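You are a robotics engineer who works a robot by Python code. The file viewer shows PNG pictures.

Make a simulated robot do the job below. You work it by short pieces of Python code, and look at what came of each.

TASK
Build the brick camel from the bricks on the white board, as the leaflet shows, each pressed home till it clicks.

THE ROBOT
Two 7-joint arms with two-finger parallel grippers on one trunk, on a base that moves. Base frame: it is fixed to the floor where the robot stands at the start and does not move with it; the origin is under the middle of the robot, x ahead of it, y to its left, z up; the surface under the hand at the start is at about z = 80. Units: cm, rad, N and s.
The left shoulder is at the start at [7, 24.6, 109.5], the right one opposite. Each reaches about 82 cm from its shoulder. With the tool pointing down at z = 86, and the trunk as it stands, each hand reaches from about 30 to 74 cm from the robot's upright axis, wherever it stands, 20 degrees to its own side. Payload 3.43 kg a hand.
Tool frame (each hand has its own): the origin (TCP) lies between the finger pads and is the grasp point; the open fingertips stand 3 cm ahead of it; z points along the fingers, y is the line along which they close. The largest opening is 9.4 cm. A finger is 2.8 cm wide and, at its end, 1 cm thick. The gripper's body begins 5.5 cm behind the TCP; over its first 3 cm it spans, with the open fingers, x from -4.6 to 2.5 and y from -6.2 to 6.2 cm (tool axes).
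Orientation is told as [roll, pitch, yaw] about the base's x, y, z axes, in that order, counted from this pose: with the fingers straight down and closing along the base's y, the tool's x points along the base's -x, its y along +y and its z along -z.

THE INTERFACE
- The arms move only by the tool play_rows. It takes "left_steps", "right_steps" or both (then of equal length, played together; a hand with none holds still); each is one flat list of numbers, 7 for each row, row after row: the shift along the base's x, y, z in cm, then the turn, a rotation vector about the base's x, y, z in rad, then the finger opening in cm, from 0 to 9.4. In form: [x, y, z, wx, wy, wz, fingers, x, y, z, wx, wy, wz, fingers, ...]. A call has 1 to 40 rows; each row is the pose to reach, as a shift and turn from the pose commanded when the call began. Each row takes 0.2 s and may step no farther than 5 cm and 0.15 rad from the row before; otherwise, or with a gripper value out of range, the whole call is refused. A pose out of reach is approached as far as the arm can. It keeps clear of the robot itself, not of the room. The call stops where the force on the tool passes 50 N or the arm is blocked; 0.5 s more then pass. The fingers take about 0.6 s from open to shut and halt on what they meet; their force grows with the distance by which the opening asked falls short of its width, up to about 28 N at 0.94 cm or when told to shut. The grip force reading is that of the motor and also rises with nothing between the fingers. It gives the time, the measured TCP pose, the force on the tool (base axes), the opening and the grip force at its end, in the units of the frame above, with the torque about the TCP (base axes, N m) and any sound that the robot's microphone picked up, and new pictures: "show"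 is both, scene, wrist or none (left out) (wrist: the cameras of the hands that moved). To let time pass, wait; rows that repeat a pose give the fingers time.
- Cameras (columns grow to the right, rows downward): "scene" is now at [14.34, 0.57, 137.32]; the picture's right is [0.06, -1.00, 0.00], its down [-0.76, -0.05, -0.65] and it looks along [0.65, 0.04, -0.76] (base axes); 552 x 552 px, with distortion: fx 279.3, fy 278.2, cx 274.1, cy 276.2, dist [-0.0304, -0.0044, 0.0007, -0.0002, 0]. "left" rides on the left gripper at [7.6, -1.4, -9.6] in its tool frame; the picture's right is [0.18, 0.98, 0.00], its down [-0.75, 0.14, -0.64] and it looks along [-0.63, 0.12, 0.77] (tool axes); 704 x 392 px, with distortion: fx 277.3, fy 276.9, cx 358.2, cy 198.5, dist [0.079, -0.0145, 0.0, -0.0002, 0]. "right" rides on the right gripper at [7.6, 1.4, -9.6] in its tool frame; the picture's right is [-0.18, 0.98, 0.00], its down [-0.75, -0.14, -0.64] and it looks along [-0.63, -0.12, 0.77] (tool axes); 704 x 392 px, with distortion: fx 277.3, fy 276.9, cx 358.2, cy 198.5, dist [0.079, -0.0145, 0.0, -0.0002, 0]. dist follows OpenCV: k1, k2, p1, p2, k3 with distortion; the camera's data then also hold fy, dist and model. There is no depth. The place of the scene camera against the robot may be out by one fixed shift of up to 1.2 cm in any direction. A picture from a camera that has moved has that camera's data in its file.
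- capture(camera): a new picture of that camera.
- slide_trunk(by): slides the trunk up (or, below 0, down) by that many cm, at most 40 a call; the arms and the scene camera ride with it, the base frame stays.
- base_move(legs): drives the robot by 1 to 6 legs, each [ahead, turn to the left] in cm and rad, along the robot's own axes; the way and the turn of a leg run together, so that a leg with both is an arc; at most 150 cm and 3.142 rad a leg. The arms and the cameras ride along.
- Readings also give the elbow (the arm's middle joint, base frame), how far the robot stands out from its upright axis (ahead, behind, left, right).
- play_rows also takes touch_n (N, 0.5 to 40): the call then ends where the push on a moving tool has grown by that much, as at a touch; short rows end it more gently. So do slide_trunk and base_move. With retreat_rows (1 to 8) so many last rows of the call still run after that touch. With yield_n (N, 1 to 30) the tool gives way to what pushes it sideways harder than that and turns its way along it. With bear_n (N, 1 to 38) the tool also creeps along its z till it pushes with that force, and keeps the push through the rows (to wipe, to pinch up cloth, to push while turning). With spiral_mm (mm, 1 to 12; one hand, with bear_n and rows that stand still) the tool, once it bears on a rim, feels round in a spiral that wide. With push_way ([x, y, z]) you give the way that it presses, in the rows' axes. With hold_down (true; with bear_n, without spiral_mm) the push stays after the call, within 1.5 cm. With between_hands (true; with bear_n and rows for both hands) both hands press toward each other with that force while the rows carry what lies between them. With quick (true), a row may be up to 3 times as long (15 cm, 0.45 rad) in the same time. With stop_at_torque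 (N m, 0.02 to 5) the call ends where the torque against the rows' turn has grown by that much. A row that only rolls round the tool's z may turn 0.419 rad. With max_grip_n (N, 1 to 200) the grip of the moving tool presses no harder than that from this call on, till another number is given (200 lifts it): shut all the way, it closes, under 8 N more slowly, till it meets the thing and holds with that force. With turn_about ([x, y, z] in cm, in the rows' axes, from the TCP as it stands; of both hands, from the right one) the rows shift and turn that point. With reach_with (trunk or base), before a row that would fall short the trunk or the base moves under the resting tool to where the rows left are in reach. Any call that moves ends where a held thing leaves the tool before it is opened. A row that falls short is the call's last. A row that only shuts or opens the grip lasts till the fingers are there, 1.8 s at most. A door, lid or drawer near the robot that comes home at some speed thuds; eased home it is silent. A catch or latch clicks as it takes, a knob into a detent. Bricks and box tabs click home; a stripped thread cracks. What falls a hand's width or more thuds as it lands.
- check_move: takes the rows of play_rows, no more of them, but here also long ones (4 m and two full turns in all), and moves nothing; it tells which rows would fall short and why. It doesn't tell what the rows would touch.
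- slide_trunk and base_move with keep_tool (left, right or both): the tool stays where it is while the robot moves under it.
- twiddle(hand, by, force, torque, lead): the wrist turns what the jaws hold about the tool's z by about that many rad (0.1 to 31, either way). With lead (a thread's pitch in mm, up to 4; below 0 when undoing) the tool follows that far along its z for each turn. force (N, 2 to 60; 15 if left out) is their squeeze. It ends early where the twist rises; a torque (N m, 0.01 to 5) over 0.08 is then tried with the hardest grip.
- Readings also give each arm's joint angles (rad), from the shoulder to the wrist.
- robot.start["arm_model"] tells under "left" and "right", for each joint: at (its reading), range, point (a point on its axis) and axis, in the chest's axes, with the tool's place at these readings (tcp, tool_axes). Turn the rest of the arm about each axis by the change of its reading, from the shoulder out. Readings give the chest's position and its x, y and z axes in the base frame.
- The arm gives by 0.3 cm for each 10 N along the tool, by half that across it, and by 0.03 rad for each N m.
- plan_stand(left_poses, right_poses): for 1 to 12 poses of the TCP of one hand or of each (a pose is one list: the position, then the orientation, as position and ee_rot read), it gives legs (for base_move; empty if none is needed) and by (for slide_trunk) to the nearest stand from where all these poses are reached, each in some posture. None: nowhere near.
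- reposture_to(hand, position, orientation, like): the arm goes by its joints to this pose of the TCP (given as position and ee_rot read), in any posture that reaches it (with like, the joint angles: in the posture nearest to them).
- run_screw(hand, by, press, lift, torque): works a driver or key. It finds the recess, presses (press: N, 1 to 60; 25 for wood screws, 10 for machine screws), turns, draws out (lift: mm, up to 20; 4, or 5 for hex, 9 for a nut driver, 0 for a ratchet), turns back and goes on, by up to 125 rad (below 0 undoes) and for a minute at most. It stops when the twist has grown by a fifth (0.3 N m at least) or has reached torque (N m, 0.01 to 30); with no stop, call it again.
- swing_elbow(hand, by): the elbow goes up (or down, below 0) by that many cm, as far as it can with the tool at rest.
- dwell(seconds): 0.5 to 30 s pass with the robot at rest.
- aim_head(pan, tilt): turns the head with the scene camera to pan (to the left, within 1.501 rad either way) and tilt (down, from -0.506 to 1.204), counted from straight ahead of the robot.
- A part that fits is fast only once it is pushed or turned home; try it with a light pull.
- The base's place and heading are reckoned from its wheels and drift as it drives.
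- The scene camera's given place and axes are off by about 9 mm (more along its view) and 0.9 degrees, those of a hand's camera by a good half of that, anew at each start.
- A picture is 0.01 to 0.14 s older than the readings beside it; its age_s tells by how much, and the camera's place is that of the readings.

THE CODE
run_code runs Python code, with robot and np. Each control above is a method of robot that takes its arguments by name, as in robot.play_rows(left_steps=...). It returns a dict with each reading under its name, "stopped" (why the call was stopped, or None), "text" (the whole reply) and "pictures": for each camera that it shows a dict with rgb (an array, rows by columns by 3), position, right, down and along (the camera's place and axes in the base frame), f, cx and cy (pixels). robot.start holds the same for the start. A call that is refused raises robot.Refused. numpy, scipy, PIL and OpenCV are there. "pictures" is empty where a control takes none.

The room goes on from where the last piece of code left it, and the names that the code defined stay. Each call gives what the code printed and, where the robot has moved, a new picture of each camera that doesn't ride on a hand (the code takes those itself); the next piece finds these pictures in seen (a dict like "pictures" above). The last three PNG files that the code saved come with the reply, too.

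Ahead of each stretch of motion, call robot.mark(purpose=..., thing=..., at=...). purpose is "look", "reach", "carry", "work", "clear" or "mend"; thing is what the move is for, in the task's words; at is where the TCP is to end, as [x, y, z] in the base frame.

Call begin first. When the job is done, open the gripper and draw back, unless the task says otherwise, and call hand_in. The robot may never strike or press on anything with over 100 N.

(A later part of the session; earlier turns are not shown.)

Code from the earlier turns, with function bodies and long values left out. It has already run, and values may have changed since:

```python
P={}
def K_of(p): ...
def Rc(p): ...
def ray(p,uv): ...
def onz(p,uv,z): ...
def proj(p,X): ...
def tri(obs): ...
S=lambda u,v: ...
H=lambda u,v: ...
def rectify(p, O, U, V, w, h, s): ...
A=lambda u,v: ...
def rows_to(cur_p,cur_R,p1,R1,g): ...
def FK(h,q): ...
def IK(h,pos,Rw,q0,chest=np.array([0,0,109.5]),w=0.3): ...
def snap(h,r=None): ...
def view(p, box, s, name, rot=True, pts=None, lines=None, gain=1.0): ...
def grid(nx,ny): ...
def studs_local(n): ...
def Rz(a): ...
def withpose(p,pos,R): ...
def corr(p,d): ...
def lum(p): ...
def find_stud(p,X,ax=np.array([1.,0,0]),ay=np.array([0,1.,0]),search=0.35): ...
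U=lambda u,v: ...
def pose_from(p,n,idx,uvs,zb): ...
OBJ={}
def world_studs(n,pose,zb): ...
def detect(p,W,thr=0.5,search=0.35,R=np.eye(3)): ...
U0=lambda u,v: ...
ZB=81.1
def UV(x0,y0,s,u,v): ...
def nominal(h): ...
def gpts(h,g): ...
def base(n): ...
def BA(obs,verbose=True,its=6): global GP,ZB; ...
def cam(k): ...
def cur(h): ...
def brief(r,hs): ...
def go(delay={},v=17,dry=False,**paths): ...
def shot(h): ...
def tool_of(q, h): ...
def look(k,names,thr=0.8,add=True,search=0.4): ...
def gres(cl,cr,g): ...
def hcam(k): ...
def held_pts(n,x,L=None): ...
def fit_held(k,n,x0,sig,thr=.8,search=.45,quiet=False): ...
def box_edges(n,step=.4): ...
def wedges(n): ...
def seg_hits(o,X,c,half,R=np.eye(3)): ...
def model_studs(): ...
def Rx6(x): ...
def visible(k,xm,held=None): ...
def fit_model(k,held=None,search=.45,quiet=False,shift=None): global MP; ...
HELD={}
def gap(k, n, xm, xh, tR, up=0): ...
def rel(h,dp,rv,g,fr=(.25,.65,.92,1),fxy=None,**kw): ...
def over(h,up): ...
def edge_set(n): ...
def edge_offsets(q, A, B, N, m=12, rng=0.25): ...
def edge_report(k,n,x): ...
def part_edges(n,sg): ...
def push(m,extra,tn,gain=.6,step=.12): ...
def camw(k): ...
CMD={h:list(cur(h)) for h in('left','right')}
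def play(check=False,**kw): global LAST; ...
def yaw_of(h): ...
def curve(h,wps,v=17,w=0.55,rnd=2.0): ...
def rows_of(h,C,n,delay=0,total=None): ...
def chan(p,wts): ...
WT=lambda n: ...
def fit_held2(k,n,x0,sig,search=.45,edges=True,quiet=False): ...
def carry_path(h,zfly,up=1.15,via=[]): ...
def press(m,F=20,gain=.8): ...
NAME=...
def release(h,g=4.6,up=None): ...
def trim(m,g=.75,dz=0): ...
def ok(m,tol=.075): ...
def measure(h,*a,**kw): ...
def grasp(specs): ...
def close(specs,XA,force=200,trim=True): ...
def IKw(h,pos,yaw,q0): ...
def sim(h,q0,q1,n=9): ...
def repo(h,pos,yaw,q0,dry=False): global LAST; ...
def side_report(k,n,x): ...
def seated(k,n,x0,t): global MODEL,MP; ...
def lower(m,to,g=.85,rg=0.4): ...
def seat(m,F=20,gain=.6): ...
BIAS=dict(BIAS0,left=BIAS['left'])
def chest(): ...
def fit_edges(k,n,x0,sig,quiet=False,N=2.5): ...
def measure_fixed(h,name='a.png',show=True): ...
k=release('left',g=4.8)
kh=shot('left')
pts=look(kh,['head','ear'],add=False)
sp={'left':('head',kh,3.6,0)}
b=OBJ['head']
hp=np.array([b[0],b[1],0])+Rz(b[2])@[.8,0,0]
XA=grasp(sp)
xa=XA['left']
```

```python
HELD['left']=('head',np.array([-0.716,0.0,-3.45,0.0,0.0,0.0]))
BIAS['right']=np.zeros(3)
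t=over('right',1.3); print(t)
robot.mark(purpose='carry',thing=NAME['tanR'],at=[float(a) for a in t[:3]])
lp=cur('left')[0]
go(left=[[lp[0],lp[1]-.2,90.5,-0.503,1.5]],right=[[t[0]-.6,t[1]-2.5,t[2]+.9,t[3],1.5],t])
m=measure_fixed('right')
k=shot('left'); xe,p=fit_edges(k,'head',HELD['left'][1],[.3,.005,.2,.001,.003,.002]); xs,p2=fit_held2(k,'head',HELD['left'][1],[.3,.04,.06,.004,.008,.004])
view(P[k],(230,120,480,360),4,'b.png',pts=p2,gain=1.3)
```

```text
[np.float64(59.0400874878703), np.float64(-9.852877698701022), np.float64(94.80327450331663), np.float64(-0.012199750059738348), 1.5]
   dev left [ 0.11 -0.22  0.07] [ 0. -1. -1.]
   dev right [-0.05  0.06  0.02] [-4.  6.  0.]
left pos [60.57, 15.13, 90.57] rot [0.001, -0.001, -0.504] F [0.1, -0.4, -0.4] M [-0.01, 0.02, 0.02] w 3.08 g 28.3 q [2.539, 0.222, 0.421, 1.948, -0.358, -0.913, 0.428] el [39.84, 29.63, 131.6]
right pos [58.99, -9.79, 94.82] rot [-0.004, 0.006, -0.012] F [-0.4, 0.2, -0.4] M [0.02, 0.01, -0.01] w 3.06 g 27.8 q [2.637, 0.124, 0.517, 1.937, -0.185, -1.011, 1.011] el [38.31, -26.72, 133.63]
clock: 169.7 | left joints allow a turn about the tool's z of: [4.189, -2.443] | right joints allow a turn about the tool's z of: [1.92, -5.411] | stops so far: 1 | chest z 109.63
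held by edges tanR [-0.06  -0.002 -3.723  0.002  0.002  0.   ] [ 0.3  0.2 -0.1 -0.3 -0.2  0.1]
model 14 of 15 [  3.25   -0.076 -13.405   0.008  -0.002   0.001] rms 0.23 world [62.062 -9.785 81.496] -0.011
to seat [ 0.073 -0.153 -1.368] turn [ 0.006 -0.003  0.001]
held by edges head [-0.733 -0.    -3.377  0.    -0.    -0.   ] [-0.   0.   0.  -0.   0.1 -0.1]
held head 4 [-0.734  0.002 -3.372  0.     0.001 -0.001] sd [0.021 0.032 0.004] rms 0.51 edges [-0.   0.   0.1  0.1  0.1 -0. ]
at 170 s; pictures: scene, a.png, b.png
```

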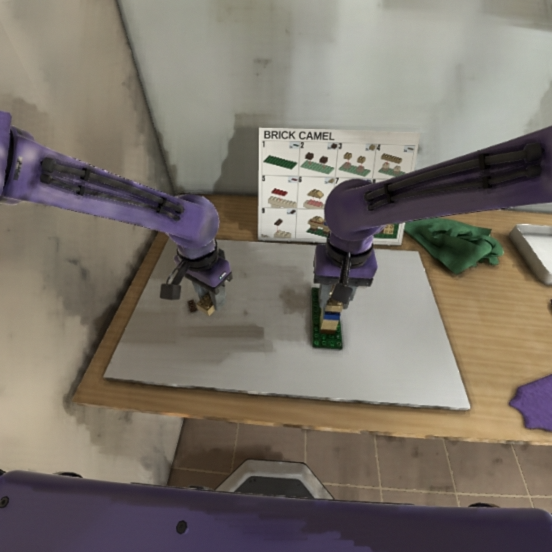

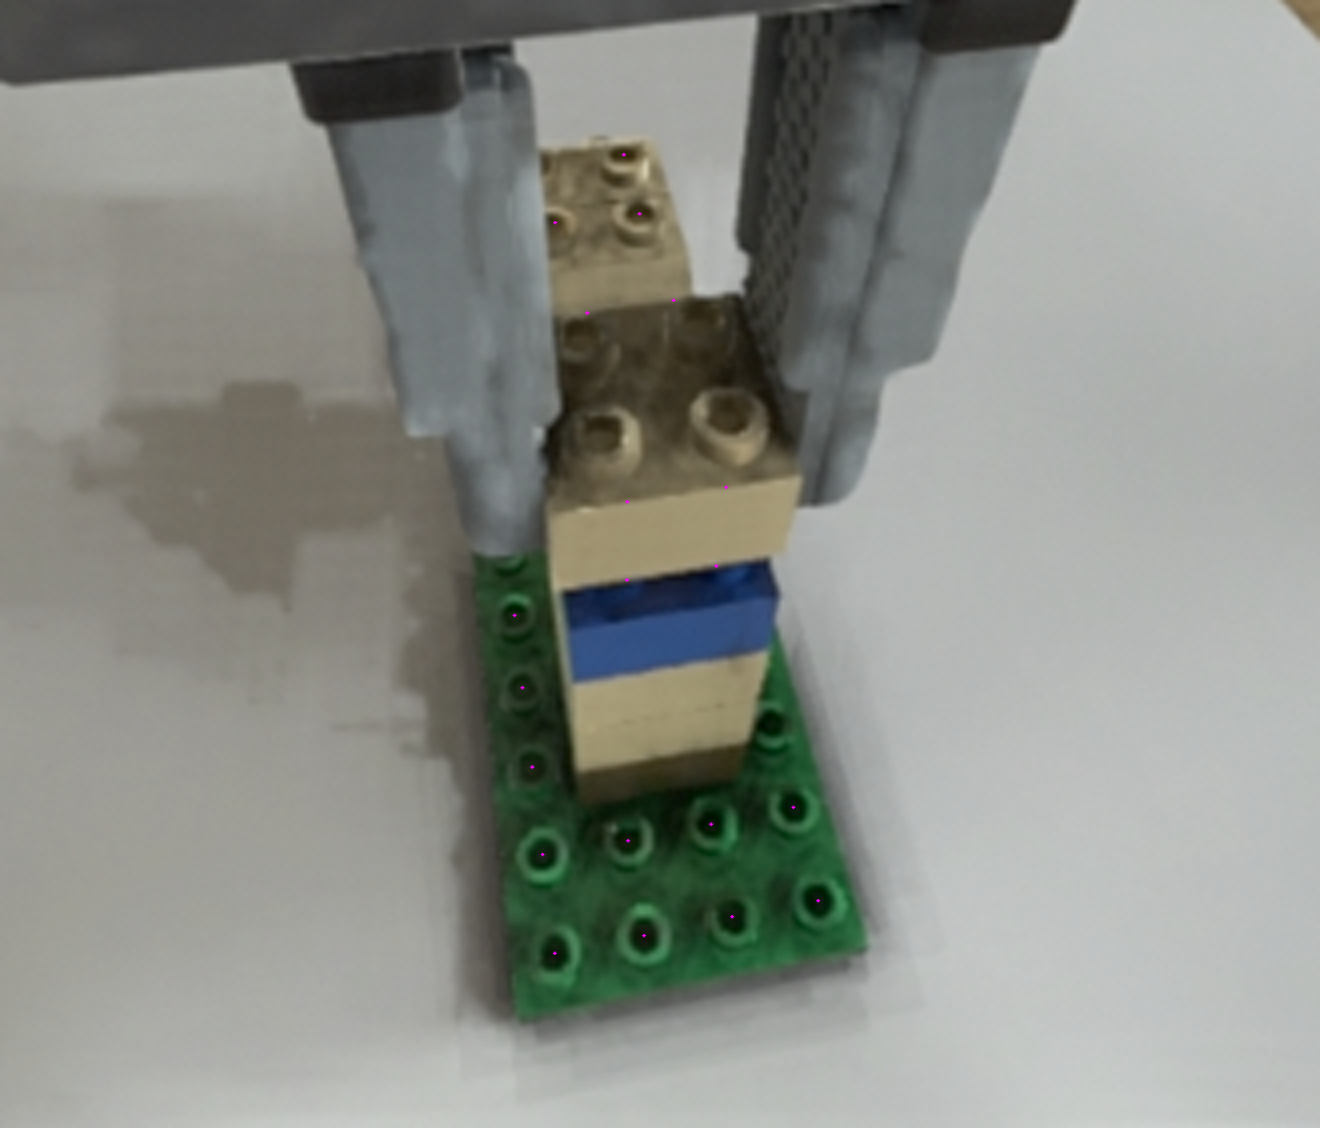

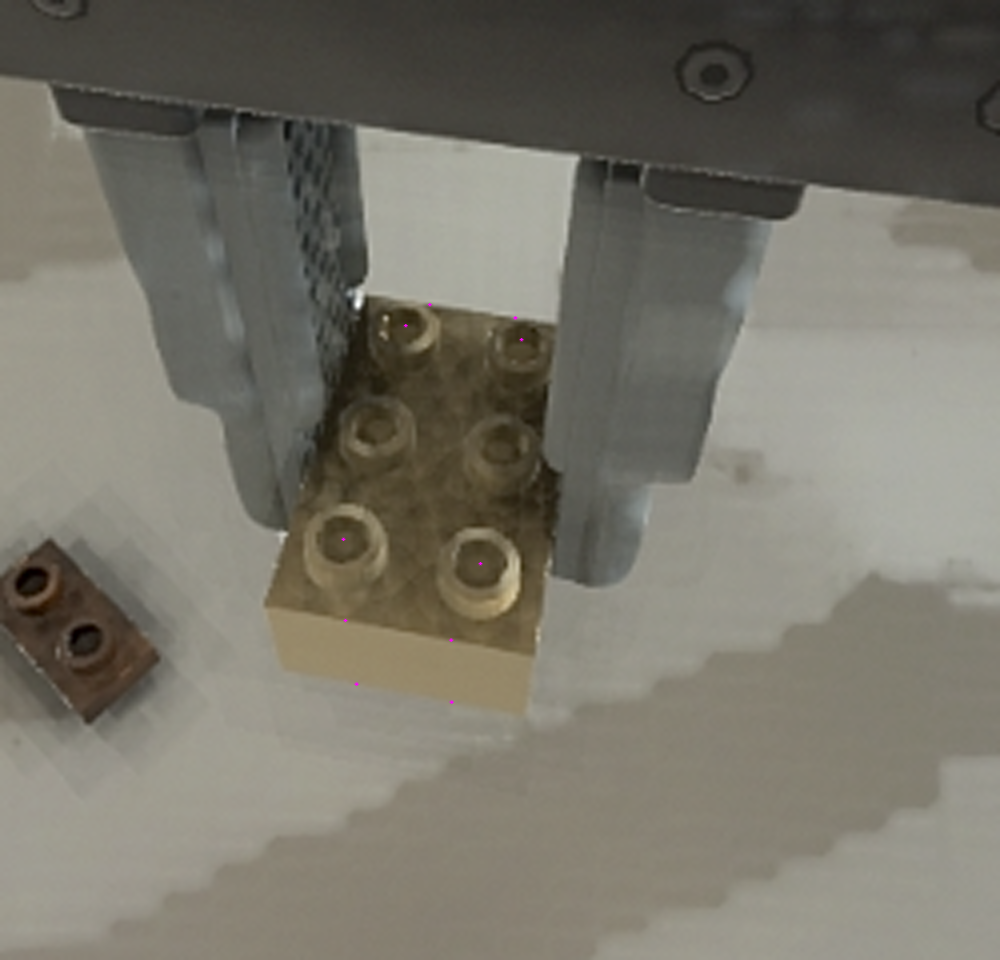

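```python
HELD['left']=('head',xe.copy())
robot.mark(purpose='carry',thing=NAME['tanR'],at=[float(a) for a in over('right',.6)[:3]])
lower(m,.6,g=.8)
m=measure_fixed('right')
```

```text
dev right [-0.04  0.08 -0.02] [-3.  3.  0.]
right pos [59.05, -9.88, 94.02] rot [-0.004, 0.004, -0.012] F [0.3, 0.8, -0.1] M [0.01, -0.02, -0.01] w 3.06 g 28.0 q [2.625, 0.12, 0.508, 1.941, -0.199, -0.986, 1.004] el [38.39, -26.65, 133.5]
clock: 170.6 | right joints allow a turn about the tool's z of: [1.92, -5.411] | stops so far: 1 | chest z 109.63
held by edges tanR [-0.063 -0.002 -3.723  0.002  0.002  0.   ] [ 0.2  0.2 -0.2 -0.3 -0.2  0.5]
model 14 of 14 [  3.177   0.061 -12.632   0.005  -0.002  -0.   ] rms 0.13 world [62.106 -9.811 81.519] -0.013
to seat [ 0.005  0.022 -0.595] turn [ 0.002 -0.003 -0.001]
at 171 s; pictures: scene, a.png
```

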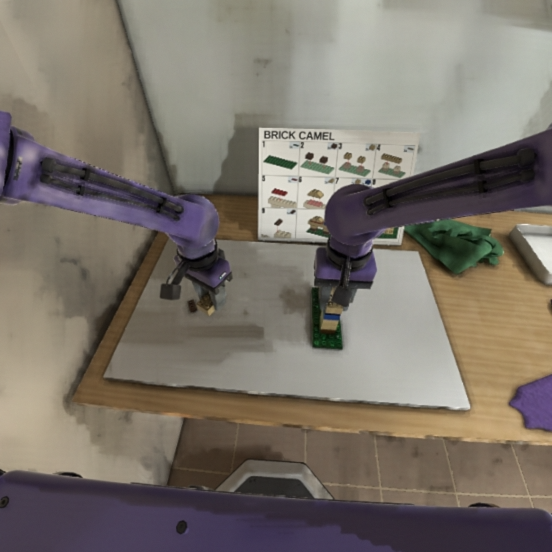

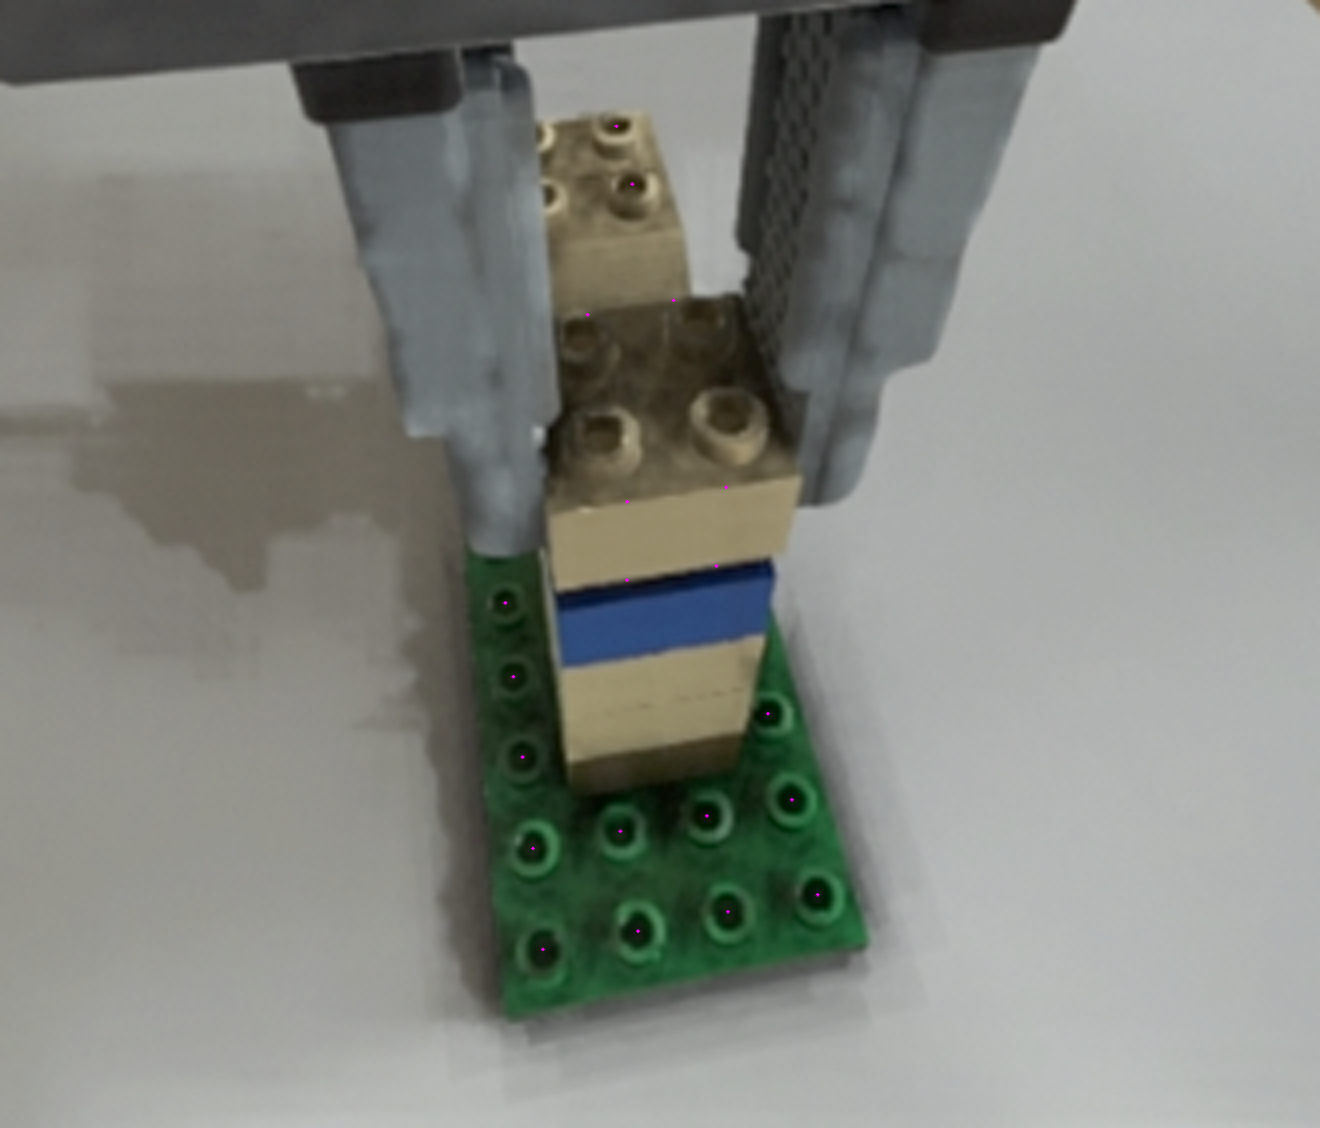

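```python
r=press(m,F=20,gain=.4)
if 'click' in r['text']:
    k=release('right',g=4.8); view(P[k],(190,110,520,392),3,'a.png',gain=1.3)
```

```text
dev right [0.12 0.04 1.26] [ 2. -1.  0.]
right pos [59.2, -9.89, 93.8] rot [0.0, 0.001, -0.012] F [-0.1, -3.4, 29.2] M [-0.08, 0.34, 0.01] w 3.06 g 28.4 q [2.609, 0.115, 0.503, 1.929, -0.201, -0.977, 0.995] el [38.82, -26.4, 133.11]
clock: 172.4 | right joints allow a turn about the tool's z of: [1.92, -5.411] | stops so far: 1 | chest z 109.63
at 172 s; pictures: scene
```

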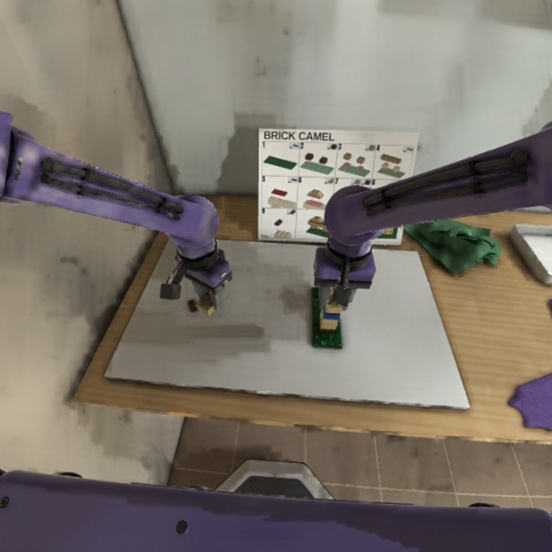

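```python
m=measure_fixed('right')
xq,p=fit_edges(m['k'],'tanR',HELD['right'][1],[.3,.005,.2,.001,.003,.002])
```

```text
held by edges tanR [-0.064 -0.002 -3.723  0.002  0.002  0.   ] [ 0.2  0.2 -0.2 -0.4 -0.2  0.6]
model 13 of 14 [  3.038   0.034 -12.387  -0.001  -0.002  -0.002] rms 0.12 world [62.062 -9.782 81.498] -0.014
to seat [-0.135  0.053 -0.351] turn [-0.003 -0.003 -0.002]
held by edges tanR [-0.092 -0.002 -3.687  0.002  0.006  0.   ] [ 0.1  0.1 -0.1 -0.3 -0.1  0.6]
at 172 s; pictures: a.png
```

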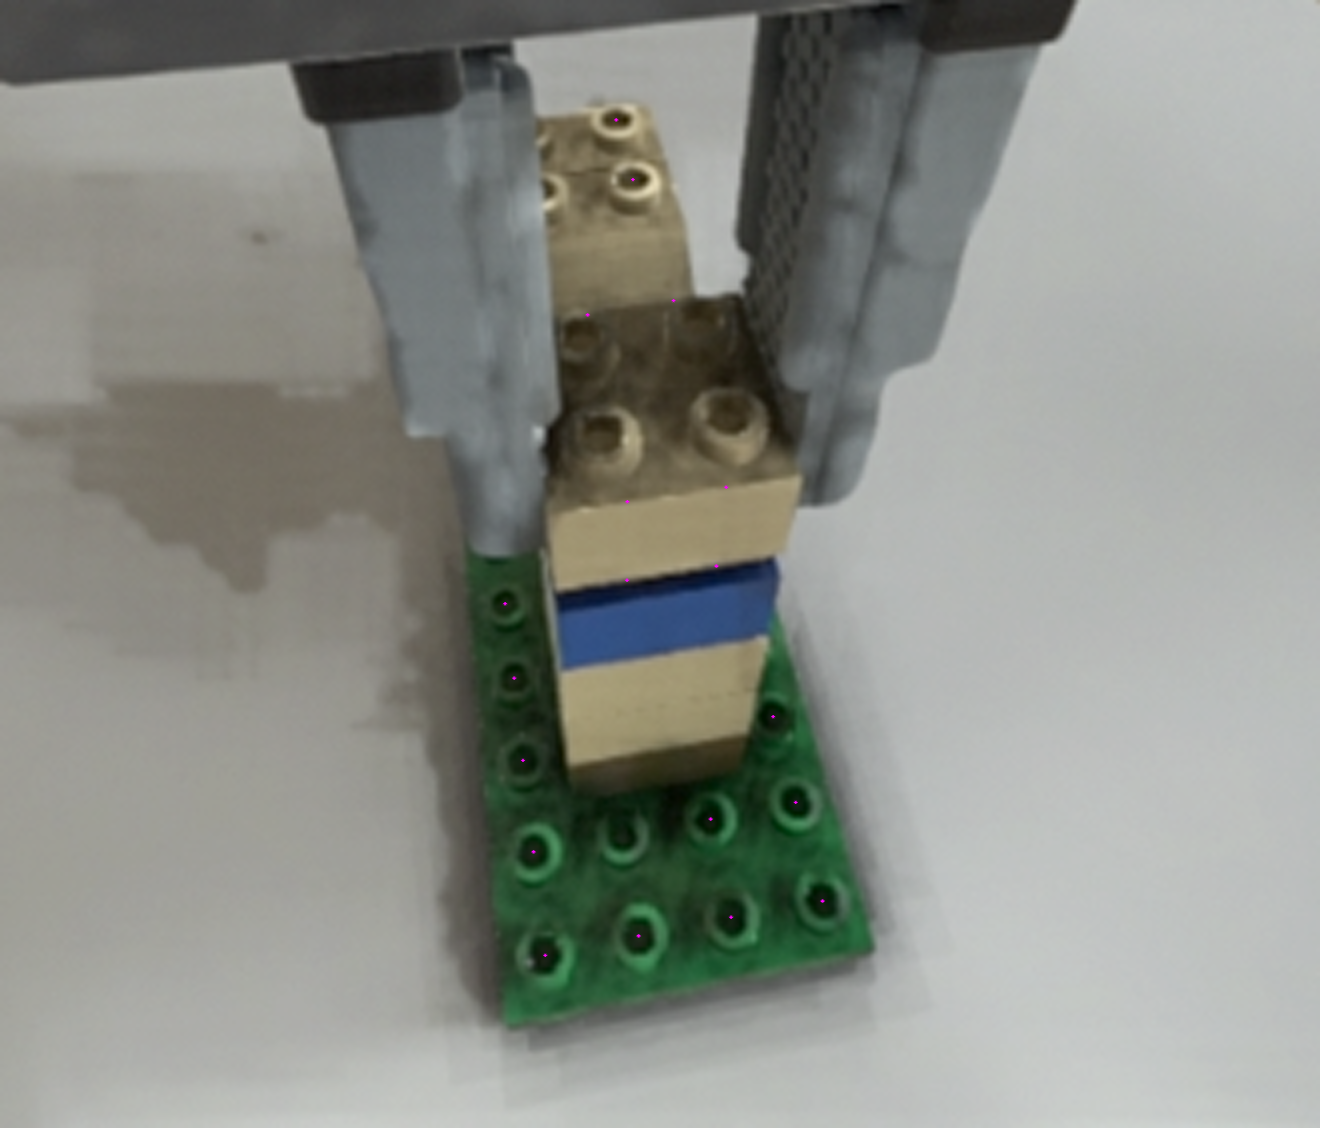

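```python
robot.mark(purpose='mend',thing=NAME['tanR'],at=[float(a) for a in cur('right')[0]+[-.13,.03,.1]])
u=cur('right')[0][2]-CMD['right'][0][2]+.1
play(right_steps=[float(a) for a in [0,0,u*.5,0,0,0,1.5, -.02,0,u*.9,0,0,0,1.5, -.06,0.01,u,0,0,0,1.5]])
m=measure_fixed('right')
```

```text
dev right [0.04 0.09 0.18] [ 2. -1.  0.]
right pos [59.06, -9.83, 94.08] rot [0.0, 0.001, -0.012] F [-0.3, -0.7, 0.0] M [0.01, 0.02, -0.02] w 3.06 g 27.8 q [2.62, 0.133, 0.513, 1.943, -0.213, -0.988, 1.012] el [38.52, -27.12, 133.49]
clock: 173.4 | right joints allow a turn about the tool's z of: [1.92, -5.411] | stops so far: 1 | chest z 109.56
held by edges tanR [-0.063 -0.002 -3.723  0.002  0.002  0.   ] [ 0.2  0.2 -0.2 -0.3 -0.2  0.5]
model 13 of 14 [  3.114   0.08  -12.592   0.003   0.     -0.   ] rms 0.13 world [61.983 -9.865 81.493] -0.013
to seat [-0.035  0.06  -0.548] turn [ 0.    -0.001 -0.001]
at 173 s; pictures: scene, a.png
```

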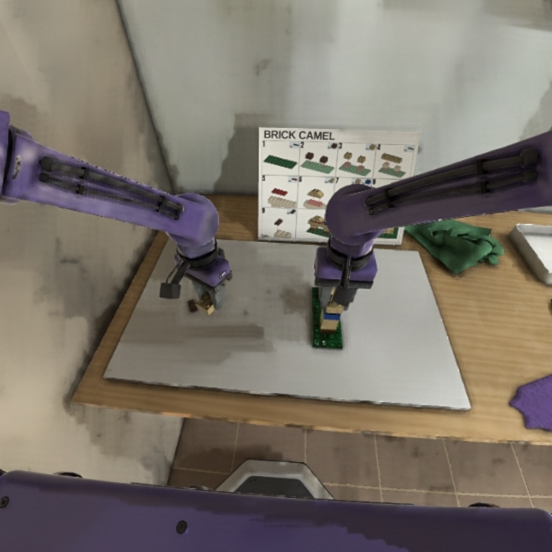

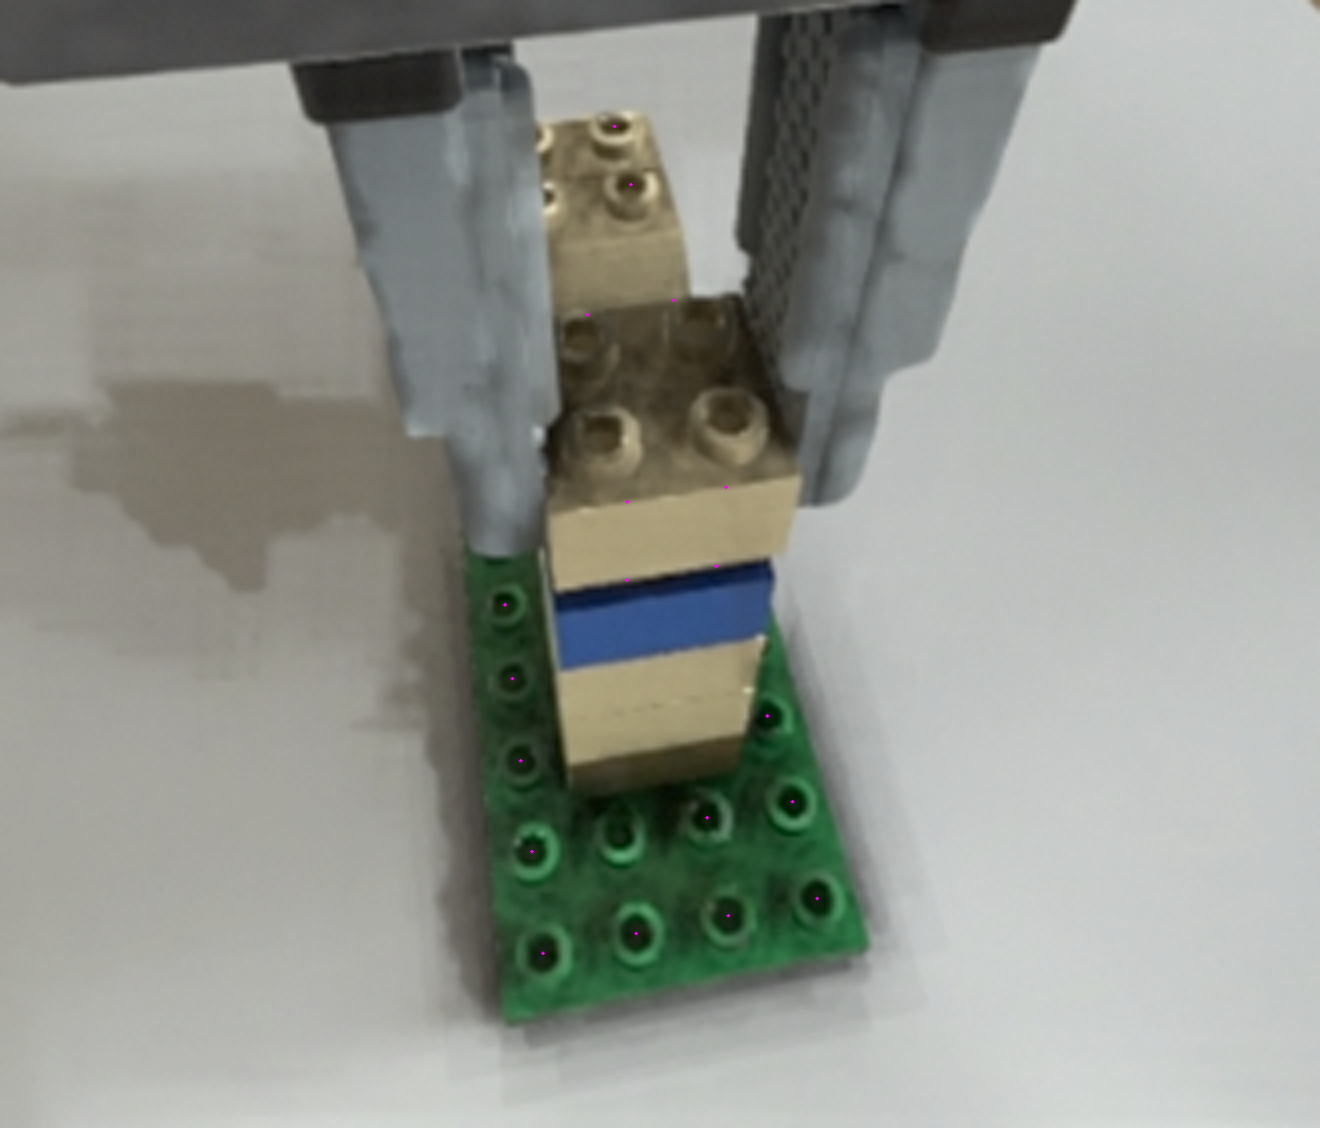

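```python
robot.mark(purpose='mend',thing=NAME['tanR'],at=[float(a) for a in cur('right')[0]+[-.04,.05,-.3]])
play(right_steps=[float(a) for a in [-.07,.04,-.06,0,0,0,1.5, -.1,.05,-.17,0,0,0,1.5, -.1,.05,-.27,0,0,0,1.5]])
m=measure_fixed('right')
```

```text
dev right [ 0.01 -0.03  0.14] [ 1. -1.  0.]
right pos [58.94, -9.88, 93.81] rot [0.0, 0.001, -0.012] F [1.3, 0.0, 2.4] M [-0.02, -0.04, -0.02] w 3.06 g 28.1 q [2.62, 0.131, 0.511, 1.948, -0.218, -0.979, 1.012] el [38.52, -27.12, 133.49]
clock: 174.1 | right joints allow a turn about the tool's z of: [1.92, -5.411] | stops so far: 1 | chest z 109.58
held by edges tanR [-0.062 -0.002 -3.723  0.002  0.002  0.   ] [ 0.2  0.2 -0.2 -0.3 -0.2  1. ]
model 14 of 14 [  3.223   0.098 -12.399   0.002  -0.003  -0.001] rms 0.13 world [61.963 -9.795 81.496] -0.013
to seat [ 0.048  0.087 -0.365] turn [-0.001 -0.004 -0.001]
at 174 s; pictures: scene, a.png
```

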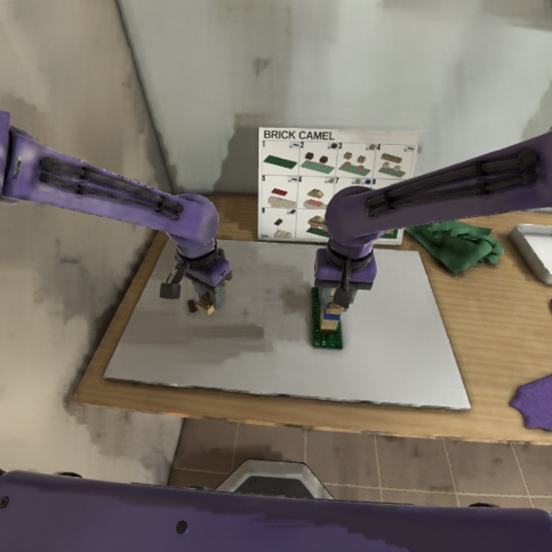

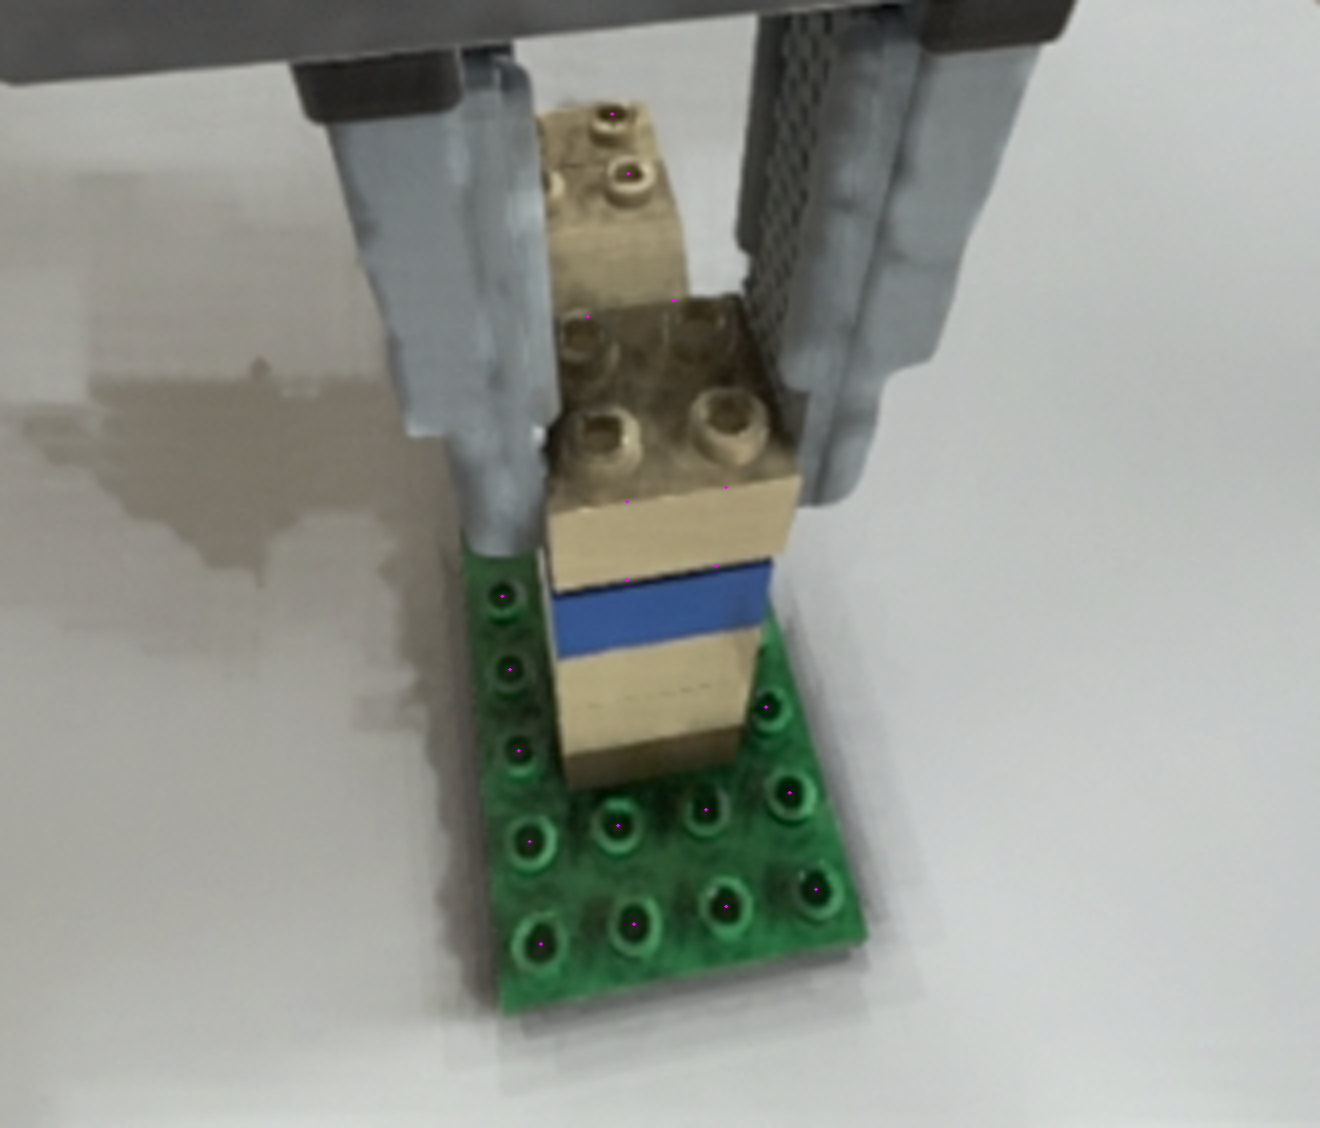

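```python
robot.mark(purpose='work',thing=NAME['tanR'],at=[float(a) for a in cur('right')[0]+[.04,.08,-.37]])
r=play(right_steps=[0,0,0,0,0,0,1.5]*3,bear_n=22,spiral_mm=2); print(r['text'][:500])
m=measure_fixed('right')
```

```text
right pos [59.13, -9.77, 93.27] rot [0.003, 0.005, -0.009] F [-1.4, -1.0, 1.9] M [0.0, 0.15, 0.0] w 3.06 g 27.9 q [2.606, 0.122, 0.508, 1.937, -0.213, -0.972, 1.0] el [38.71, -26.83, 132.83]
clock: 178.8 | right joints allow a turn about the tool's z of: [1.92, -5.411] | the right tool went since the first touch: [0.17, 0.07, -0.42] | heard: click | stops so far: 1 | stopped in row 3 (right hand): it sank and bears again, or is held from two sides; the commanded pose is now the measured one | chest z 109.54
clock: 178.8
left_position: [60.53, 15.07, 90.53]
left_ee_rot: [0.001, -0.001, -0.504]
left_contact_force: [-0.7, -0.1, 0.4]
left_mean force: [0.01, 0.0, -0.18]
left_moment: [0.02, -0.03, -0.01]
left_gripper_width: 3.08
left_gripper_force: 28.3
left_joint angles: [2.541, 0.223, 0.421, 1.948, -0.356, -0.918, 0.428]
left_elbow: [39.82, 29.96, 131.49]
right_position: [59.13, -9.77, 93.27]
right_ee_rot: [0.003, 0.005, -0.009]
right_contact_force: [-1.4, -1.0, 1.9]
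right_mean force: [-0.66, -0.58, 8.
held by edges tanR [-0.058 -0.002 -3.723  0.002  0.002  0.   ] [ 0.1  0.1 -0.1 -0.2 -0.   1.4]
model 14 of 15 [  3.154  -0.024 -11.971  -0.001  -0.005  -0.004] rms 0.13 world [62.126 -9.867 81.561] -0.013
to seat [-0.036  0.001  0.057] turn [-0.004 -0.006 -0.005]
at 179 s; pictures: scene, a.png
```

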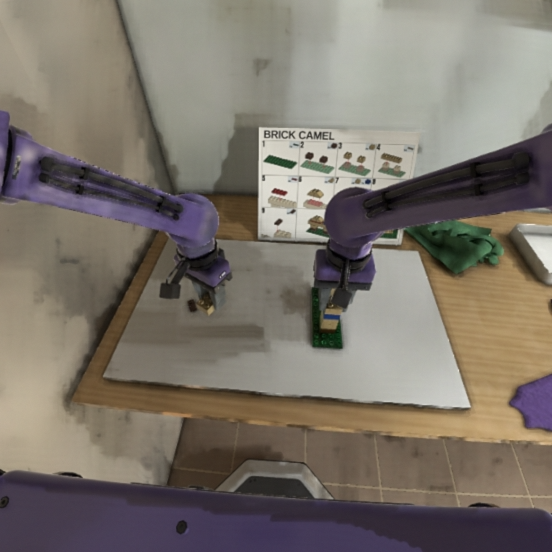

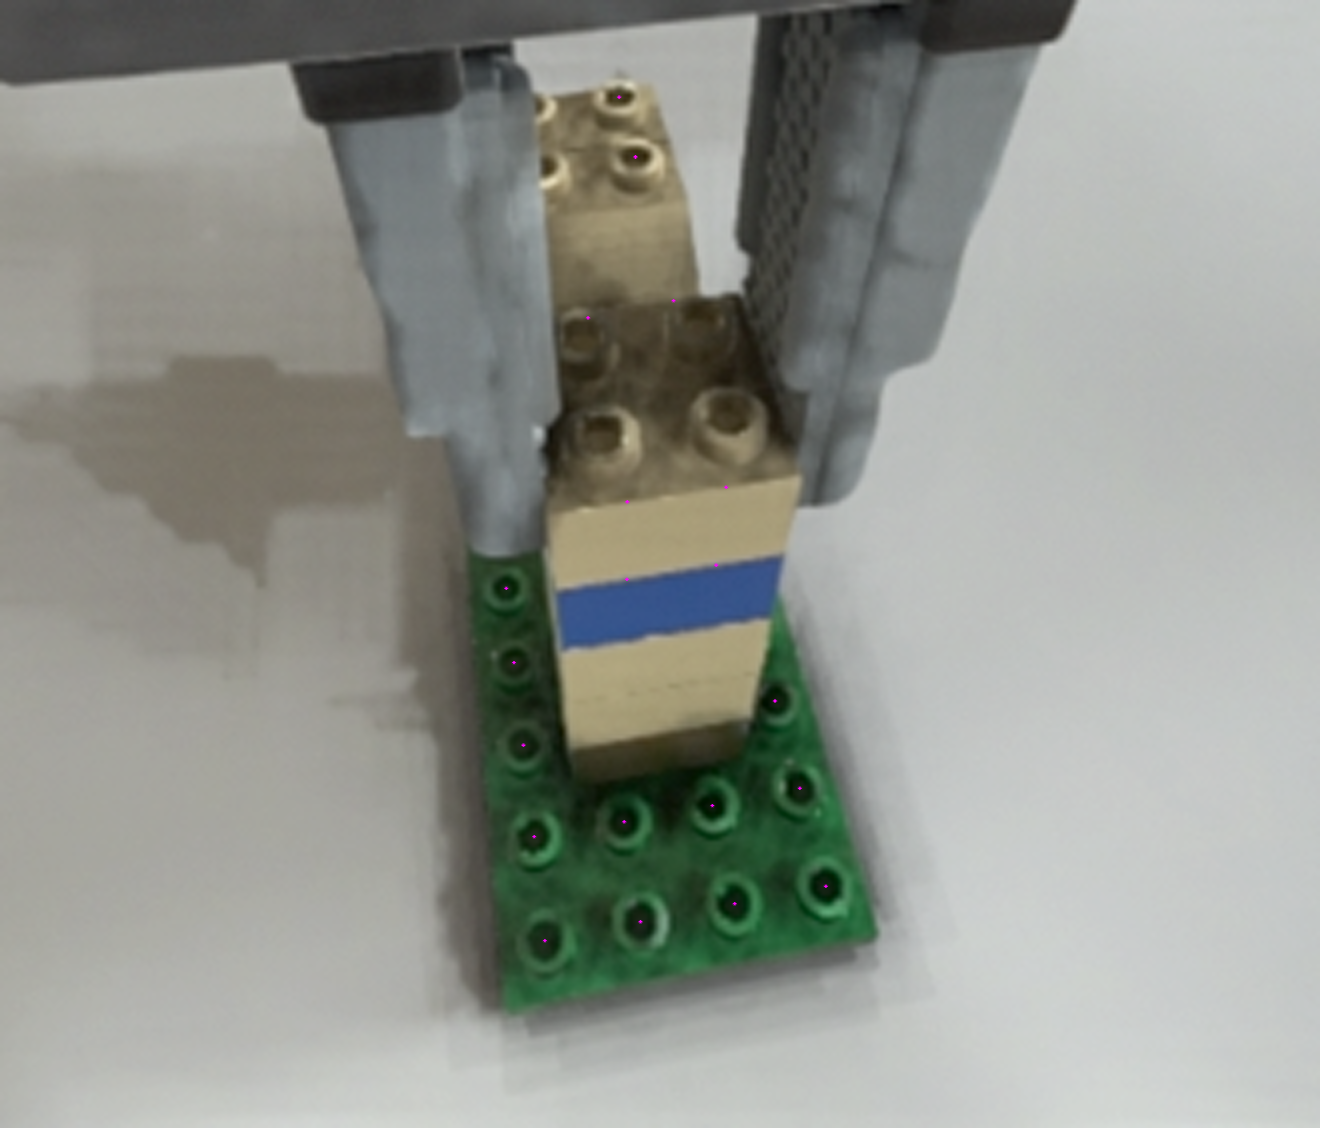

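```python
k=release('right',g=4.8,up=.1)
robot.mark(purpose='clear',thing=NAME['tanR'],at=[58.0,-29.0,99.0])
p=cur('right')[0]
go(right=[[p[0],p[1],97.0,-0.01,5.0],[58.7,-14.0,98.7,-0.01,5.0],[58.0,-29.0,99.0,0.0,5.0]])
t=over('left',2.8); print(t)
repo('left',t[:3],t[3],[2.33,-.17,.93,1.43,-.22,-1.35,1.46],dry=True)
```

```text
dev right [ 0.07 -0.15 -0.16] [-2.  1.  0.]
right pos [59.2, -9.92, 93.21] rot [0.001, 0.006, -0.009] F [0.0, -0.2, 0.7] M [-0.03, 0.04, -0.01] w 4.85 g 0.0 q [2.602, 0.124, 0.504, 1.936, -0.215, -0.97, 0.997] el [38.82, -26.73, 133.13]
clock: 179.6 | right joints allow a turn about the tool's z of: [1.92, -5.411] | stops so far: 1 | chest z 109.52
held tanR 4 [-0.242  0.079 -3.529  0.004  0.003  0.003] sd [0.026 0.043 0.005] rms 0.32 edges [ 0.1  0.   0.1 -0.1  0.7 -0.5]
model 18 of 18 [  3.019   0.047 -11.814  -0.003  -0.008  -0.007] rms 0.15 world [62.137 -9.809 81.511] -0.016
seat check [-0.007  0.019  0.009]
   dev right [ 0.08 -0.25 -0.1 ] [-1.  4.  0.]
right pos [58.08, -29.25, 98.9] rot [-0.001, 0.004, 0.0] F [-0.2, -0.2, -0.2] M [0.02, 0.0, 0.02] w 5.0 g 0.0 q [2.929, 0.539, 0.124, 2.051, -0.326, -1.21, 0.733] el [29.96, -39.15, 133.34]
clock: 182.5 | right joints allow a turn about the tool's z of: [3.142, -4.363] | stops so far: 1 | chest z 109.49
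[np.float64(58.870295146960245), np.float64(-9.758054432387944), np.float64(97.87811945045341), np.float64(-0.015731215347086585), 1.5]
aim [ 2.341 -0.167  0.943  1.407 -0.203 -1.375  1.461] 0.0 [ 42.669  17.525 127.859]
   [60.2 15.1 90.6] [ 0.  0. -1.] elbow [ 39.5  29.9 131.5]
   [61.2 12.4 91.6] [ 0.01  0.02 -1.  ] elbow [ 40.2  28.3 131.3]
   [61.9  9.5 92.6] [ 0.02  0.03 -1.  ] elbow [ 40.7  26.8 131. ]
   [62.2  6.4 93.5] [ 0.03  0.03 -1.  ] elbow [ 41.2  25.2 130.6]
   [62.2  3.2 94.4] [ 0.03  0.03 -1.  ] elbow [ 41.7  23.6 130.2]
   [61.9 -0.1 95.3] [ 0.03  0.03 -1.  ] elbow [ 42.   22.1 129.7]
   [61.2 -3.4 96.1] [ 0.02  0.02 -1.  ] elbow [ 42.3  20.5 129.1]
   [60.2 -6.6 97. ] [ 0.01  0.01 -1.  ] elbow [ 42.5  19.  128.5]
   [58.9 -9.8 97.9] [ 0. -0. -1.] elbow [ 42.7  17.5 127.9]
at 182 s; pictures: scene
```

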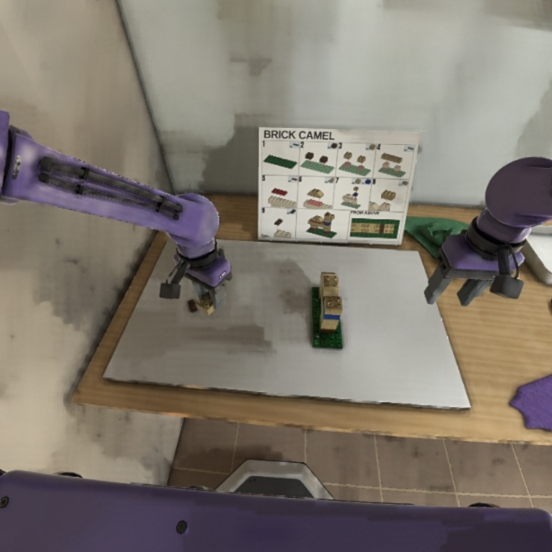

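```python
MP=np.array([62.2,-9.89,-0.013]); t=over('left',2.6)
robot.mark(purpose='carry',thing=NAME['head'],at=[float(a) for a in over('left',.6)[:3]])
repo('left',t[:3],t[3],[2.33,-.17,.93,1.43,-.22,-1.35,1.46])
BIAS['left']=np.array([.0,.0,.0])
m=measure_fixed('left')
```

```text
aim [ 2.337 -0.172  0.941  1.402 -0.204 -1.372  1.462] 0.0 [ 42.732  17.403 127.738]
left pos [58.87, -9.85, 97.53] rot [-0.001, 0.001, -0.012] F [-0.4, 0.0, -0.1] M [0.02, 0.01, 0.01] w 3.08 g 28.4 q [2.332, -0.164, 0.953, 1.414, -0.222, -1.374, 1.478] el [43.58, 17.66, 127.6]
clock: 184.2 | stops so far: 1 | chest z 109.54
[49.8, 27.2, 30.9, 46.9]
held by edges head [-0.743 -0.    -3.377  0.     0.    -0.   ] [ 0.4  0.2 -0.3 -0.2  0.2 -0.1]
model 15 of 15 [  3.204   0.017 -16.193  -0.002   0.002  -0.001] rms 0.14 world [62.238 -9.944 81.351] -0.015
to seat [-0.043  0.042 -2.568] turn [-0.002  0.002 -0.001]
at 184 s; pictures: scene, a.png
```

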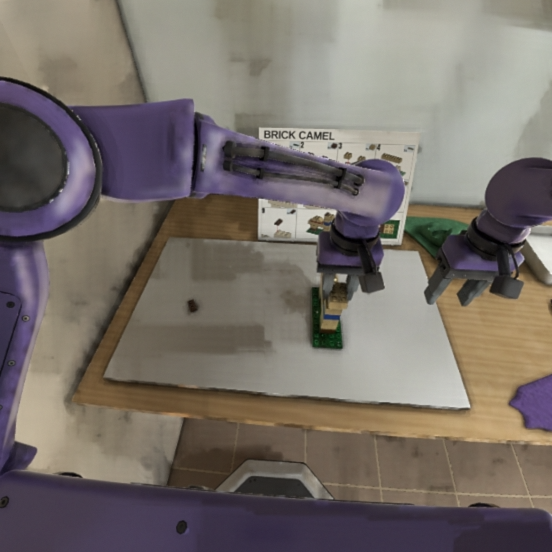

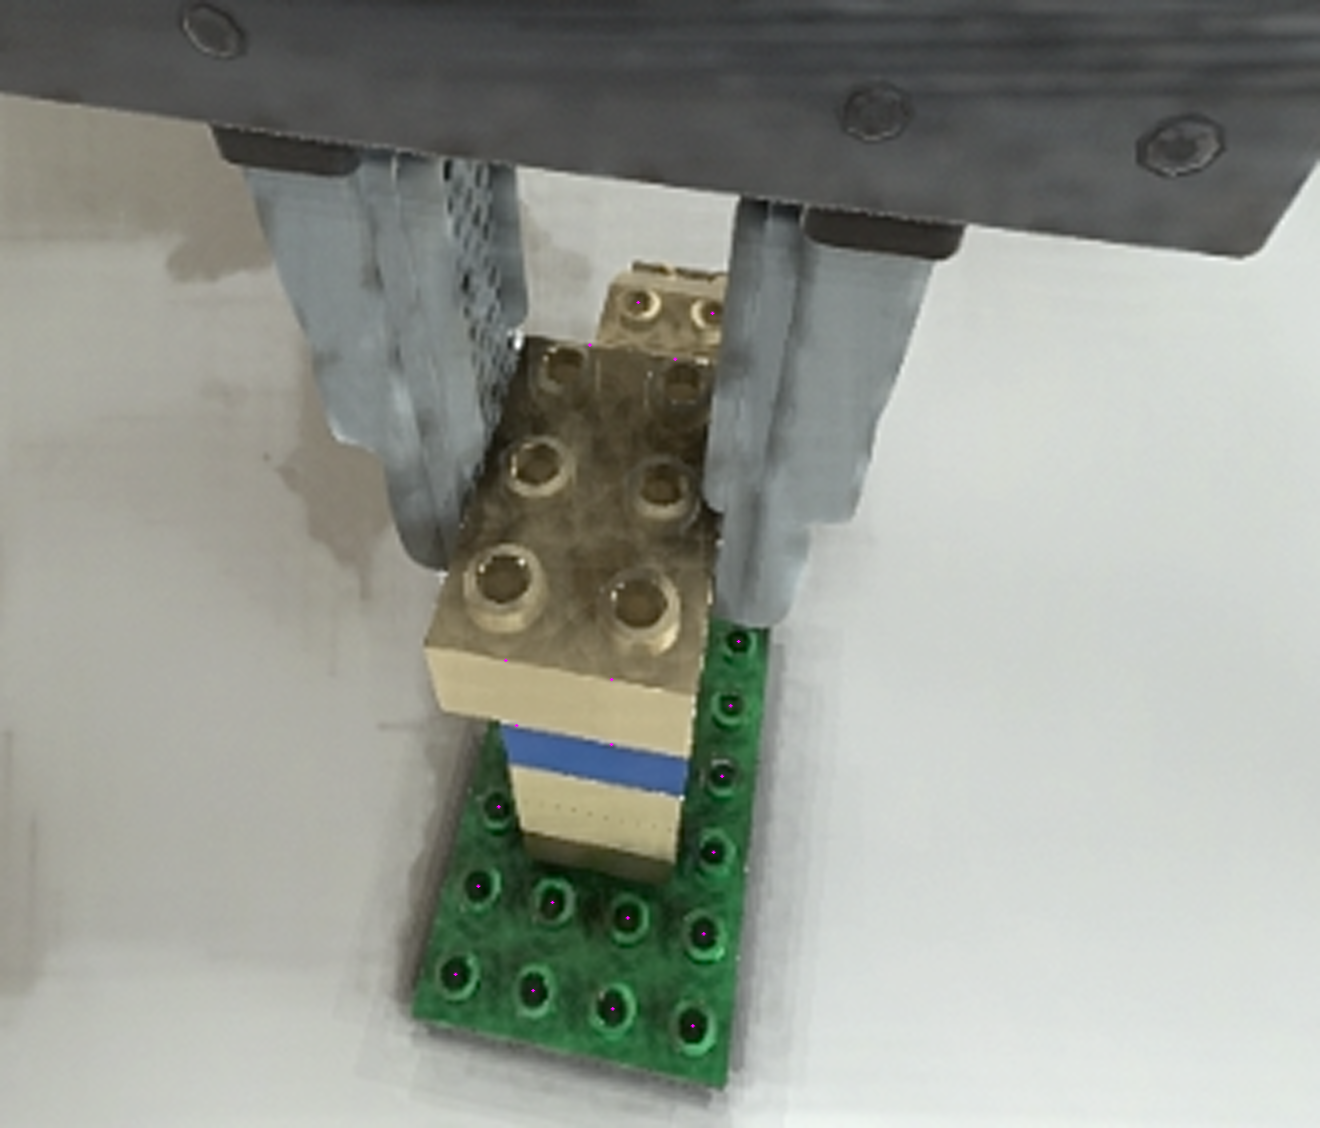

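```python
lower(m,.6,g=.7)
m=measure_fixed('left')
```

```text
dev left [ 0.02 -0.07  0.1 ] [ 4. -1.  0.]
left pos [58.92, -9.89, 95.81] rot [0.004, -0.001, -0.013] F [0.6, 0.4, -0.3] M [0.01, -0.02, 0.01] w 3.08 g 27.7 q [2.311, -0.178, 0.932, 1.428, -0.248, -1.323, 1.466] el [43.76, 17.2, 127.14]
clock: 185.5 | left joints allow a turn about the tool's z of: [5.585, -0.698] | stops so far: 1 | chest z 109.54
held by edges head [-0.731 -0.    -3.377  0.    -0.    -0.   ] [-0.1 -0.  -0.1  0.   0.2  0.1]
model 15 of 16 [  3.217   0.023 -14.334  -0.001   0.001  -0.   ] rms 0.12 world [62.253 -9.857 81.491] -0.013
to seat [-0.041  0.031 -0.714] turn [-0.001  0.001  0.   ]
at 185 s; pictures: scene, a.png
```

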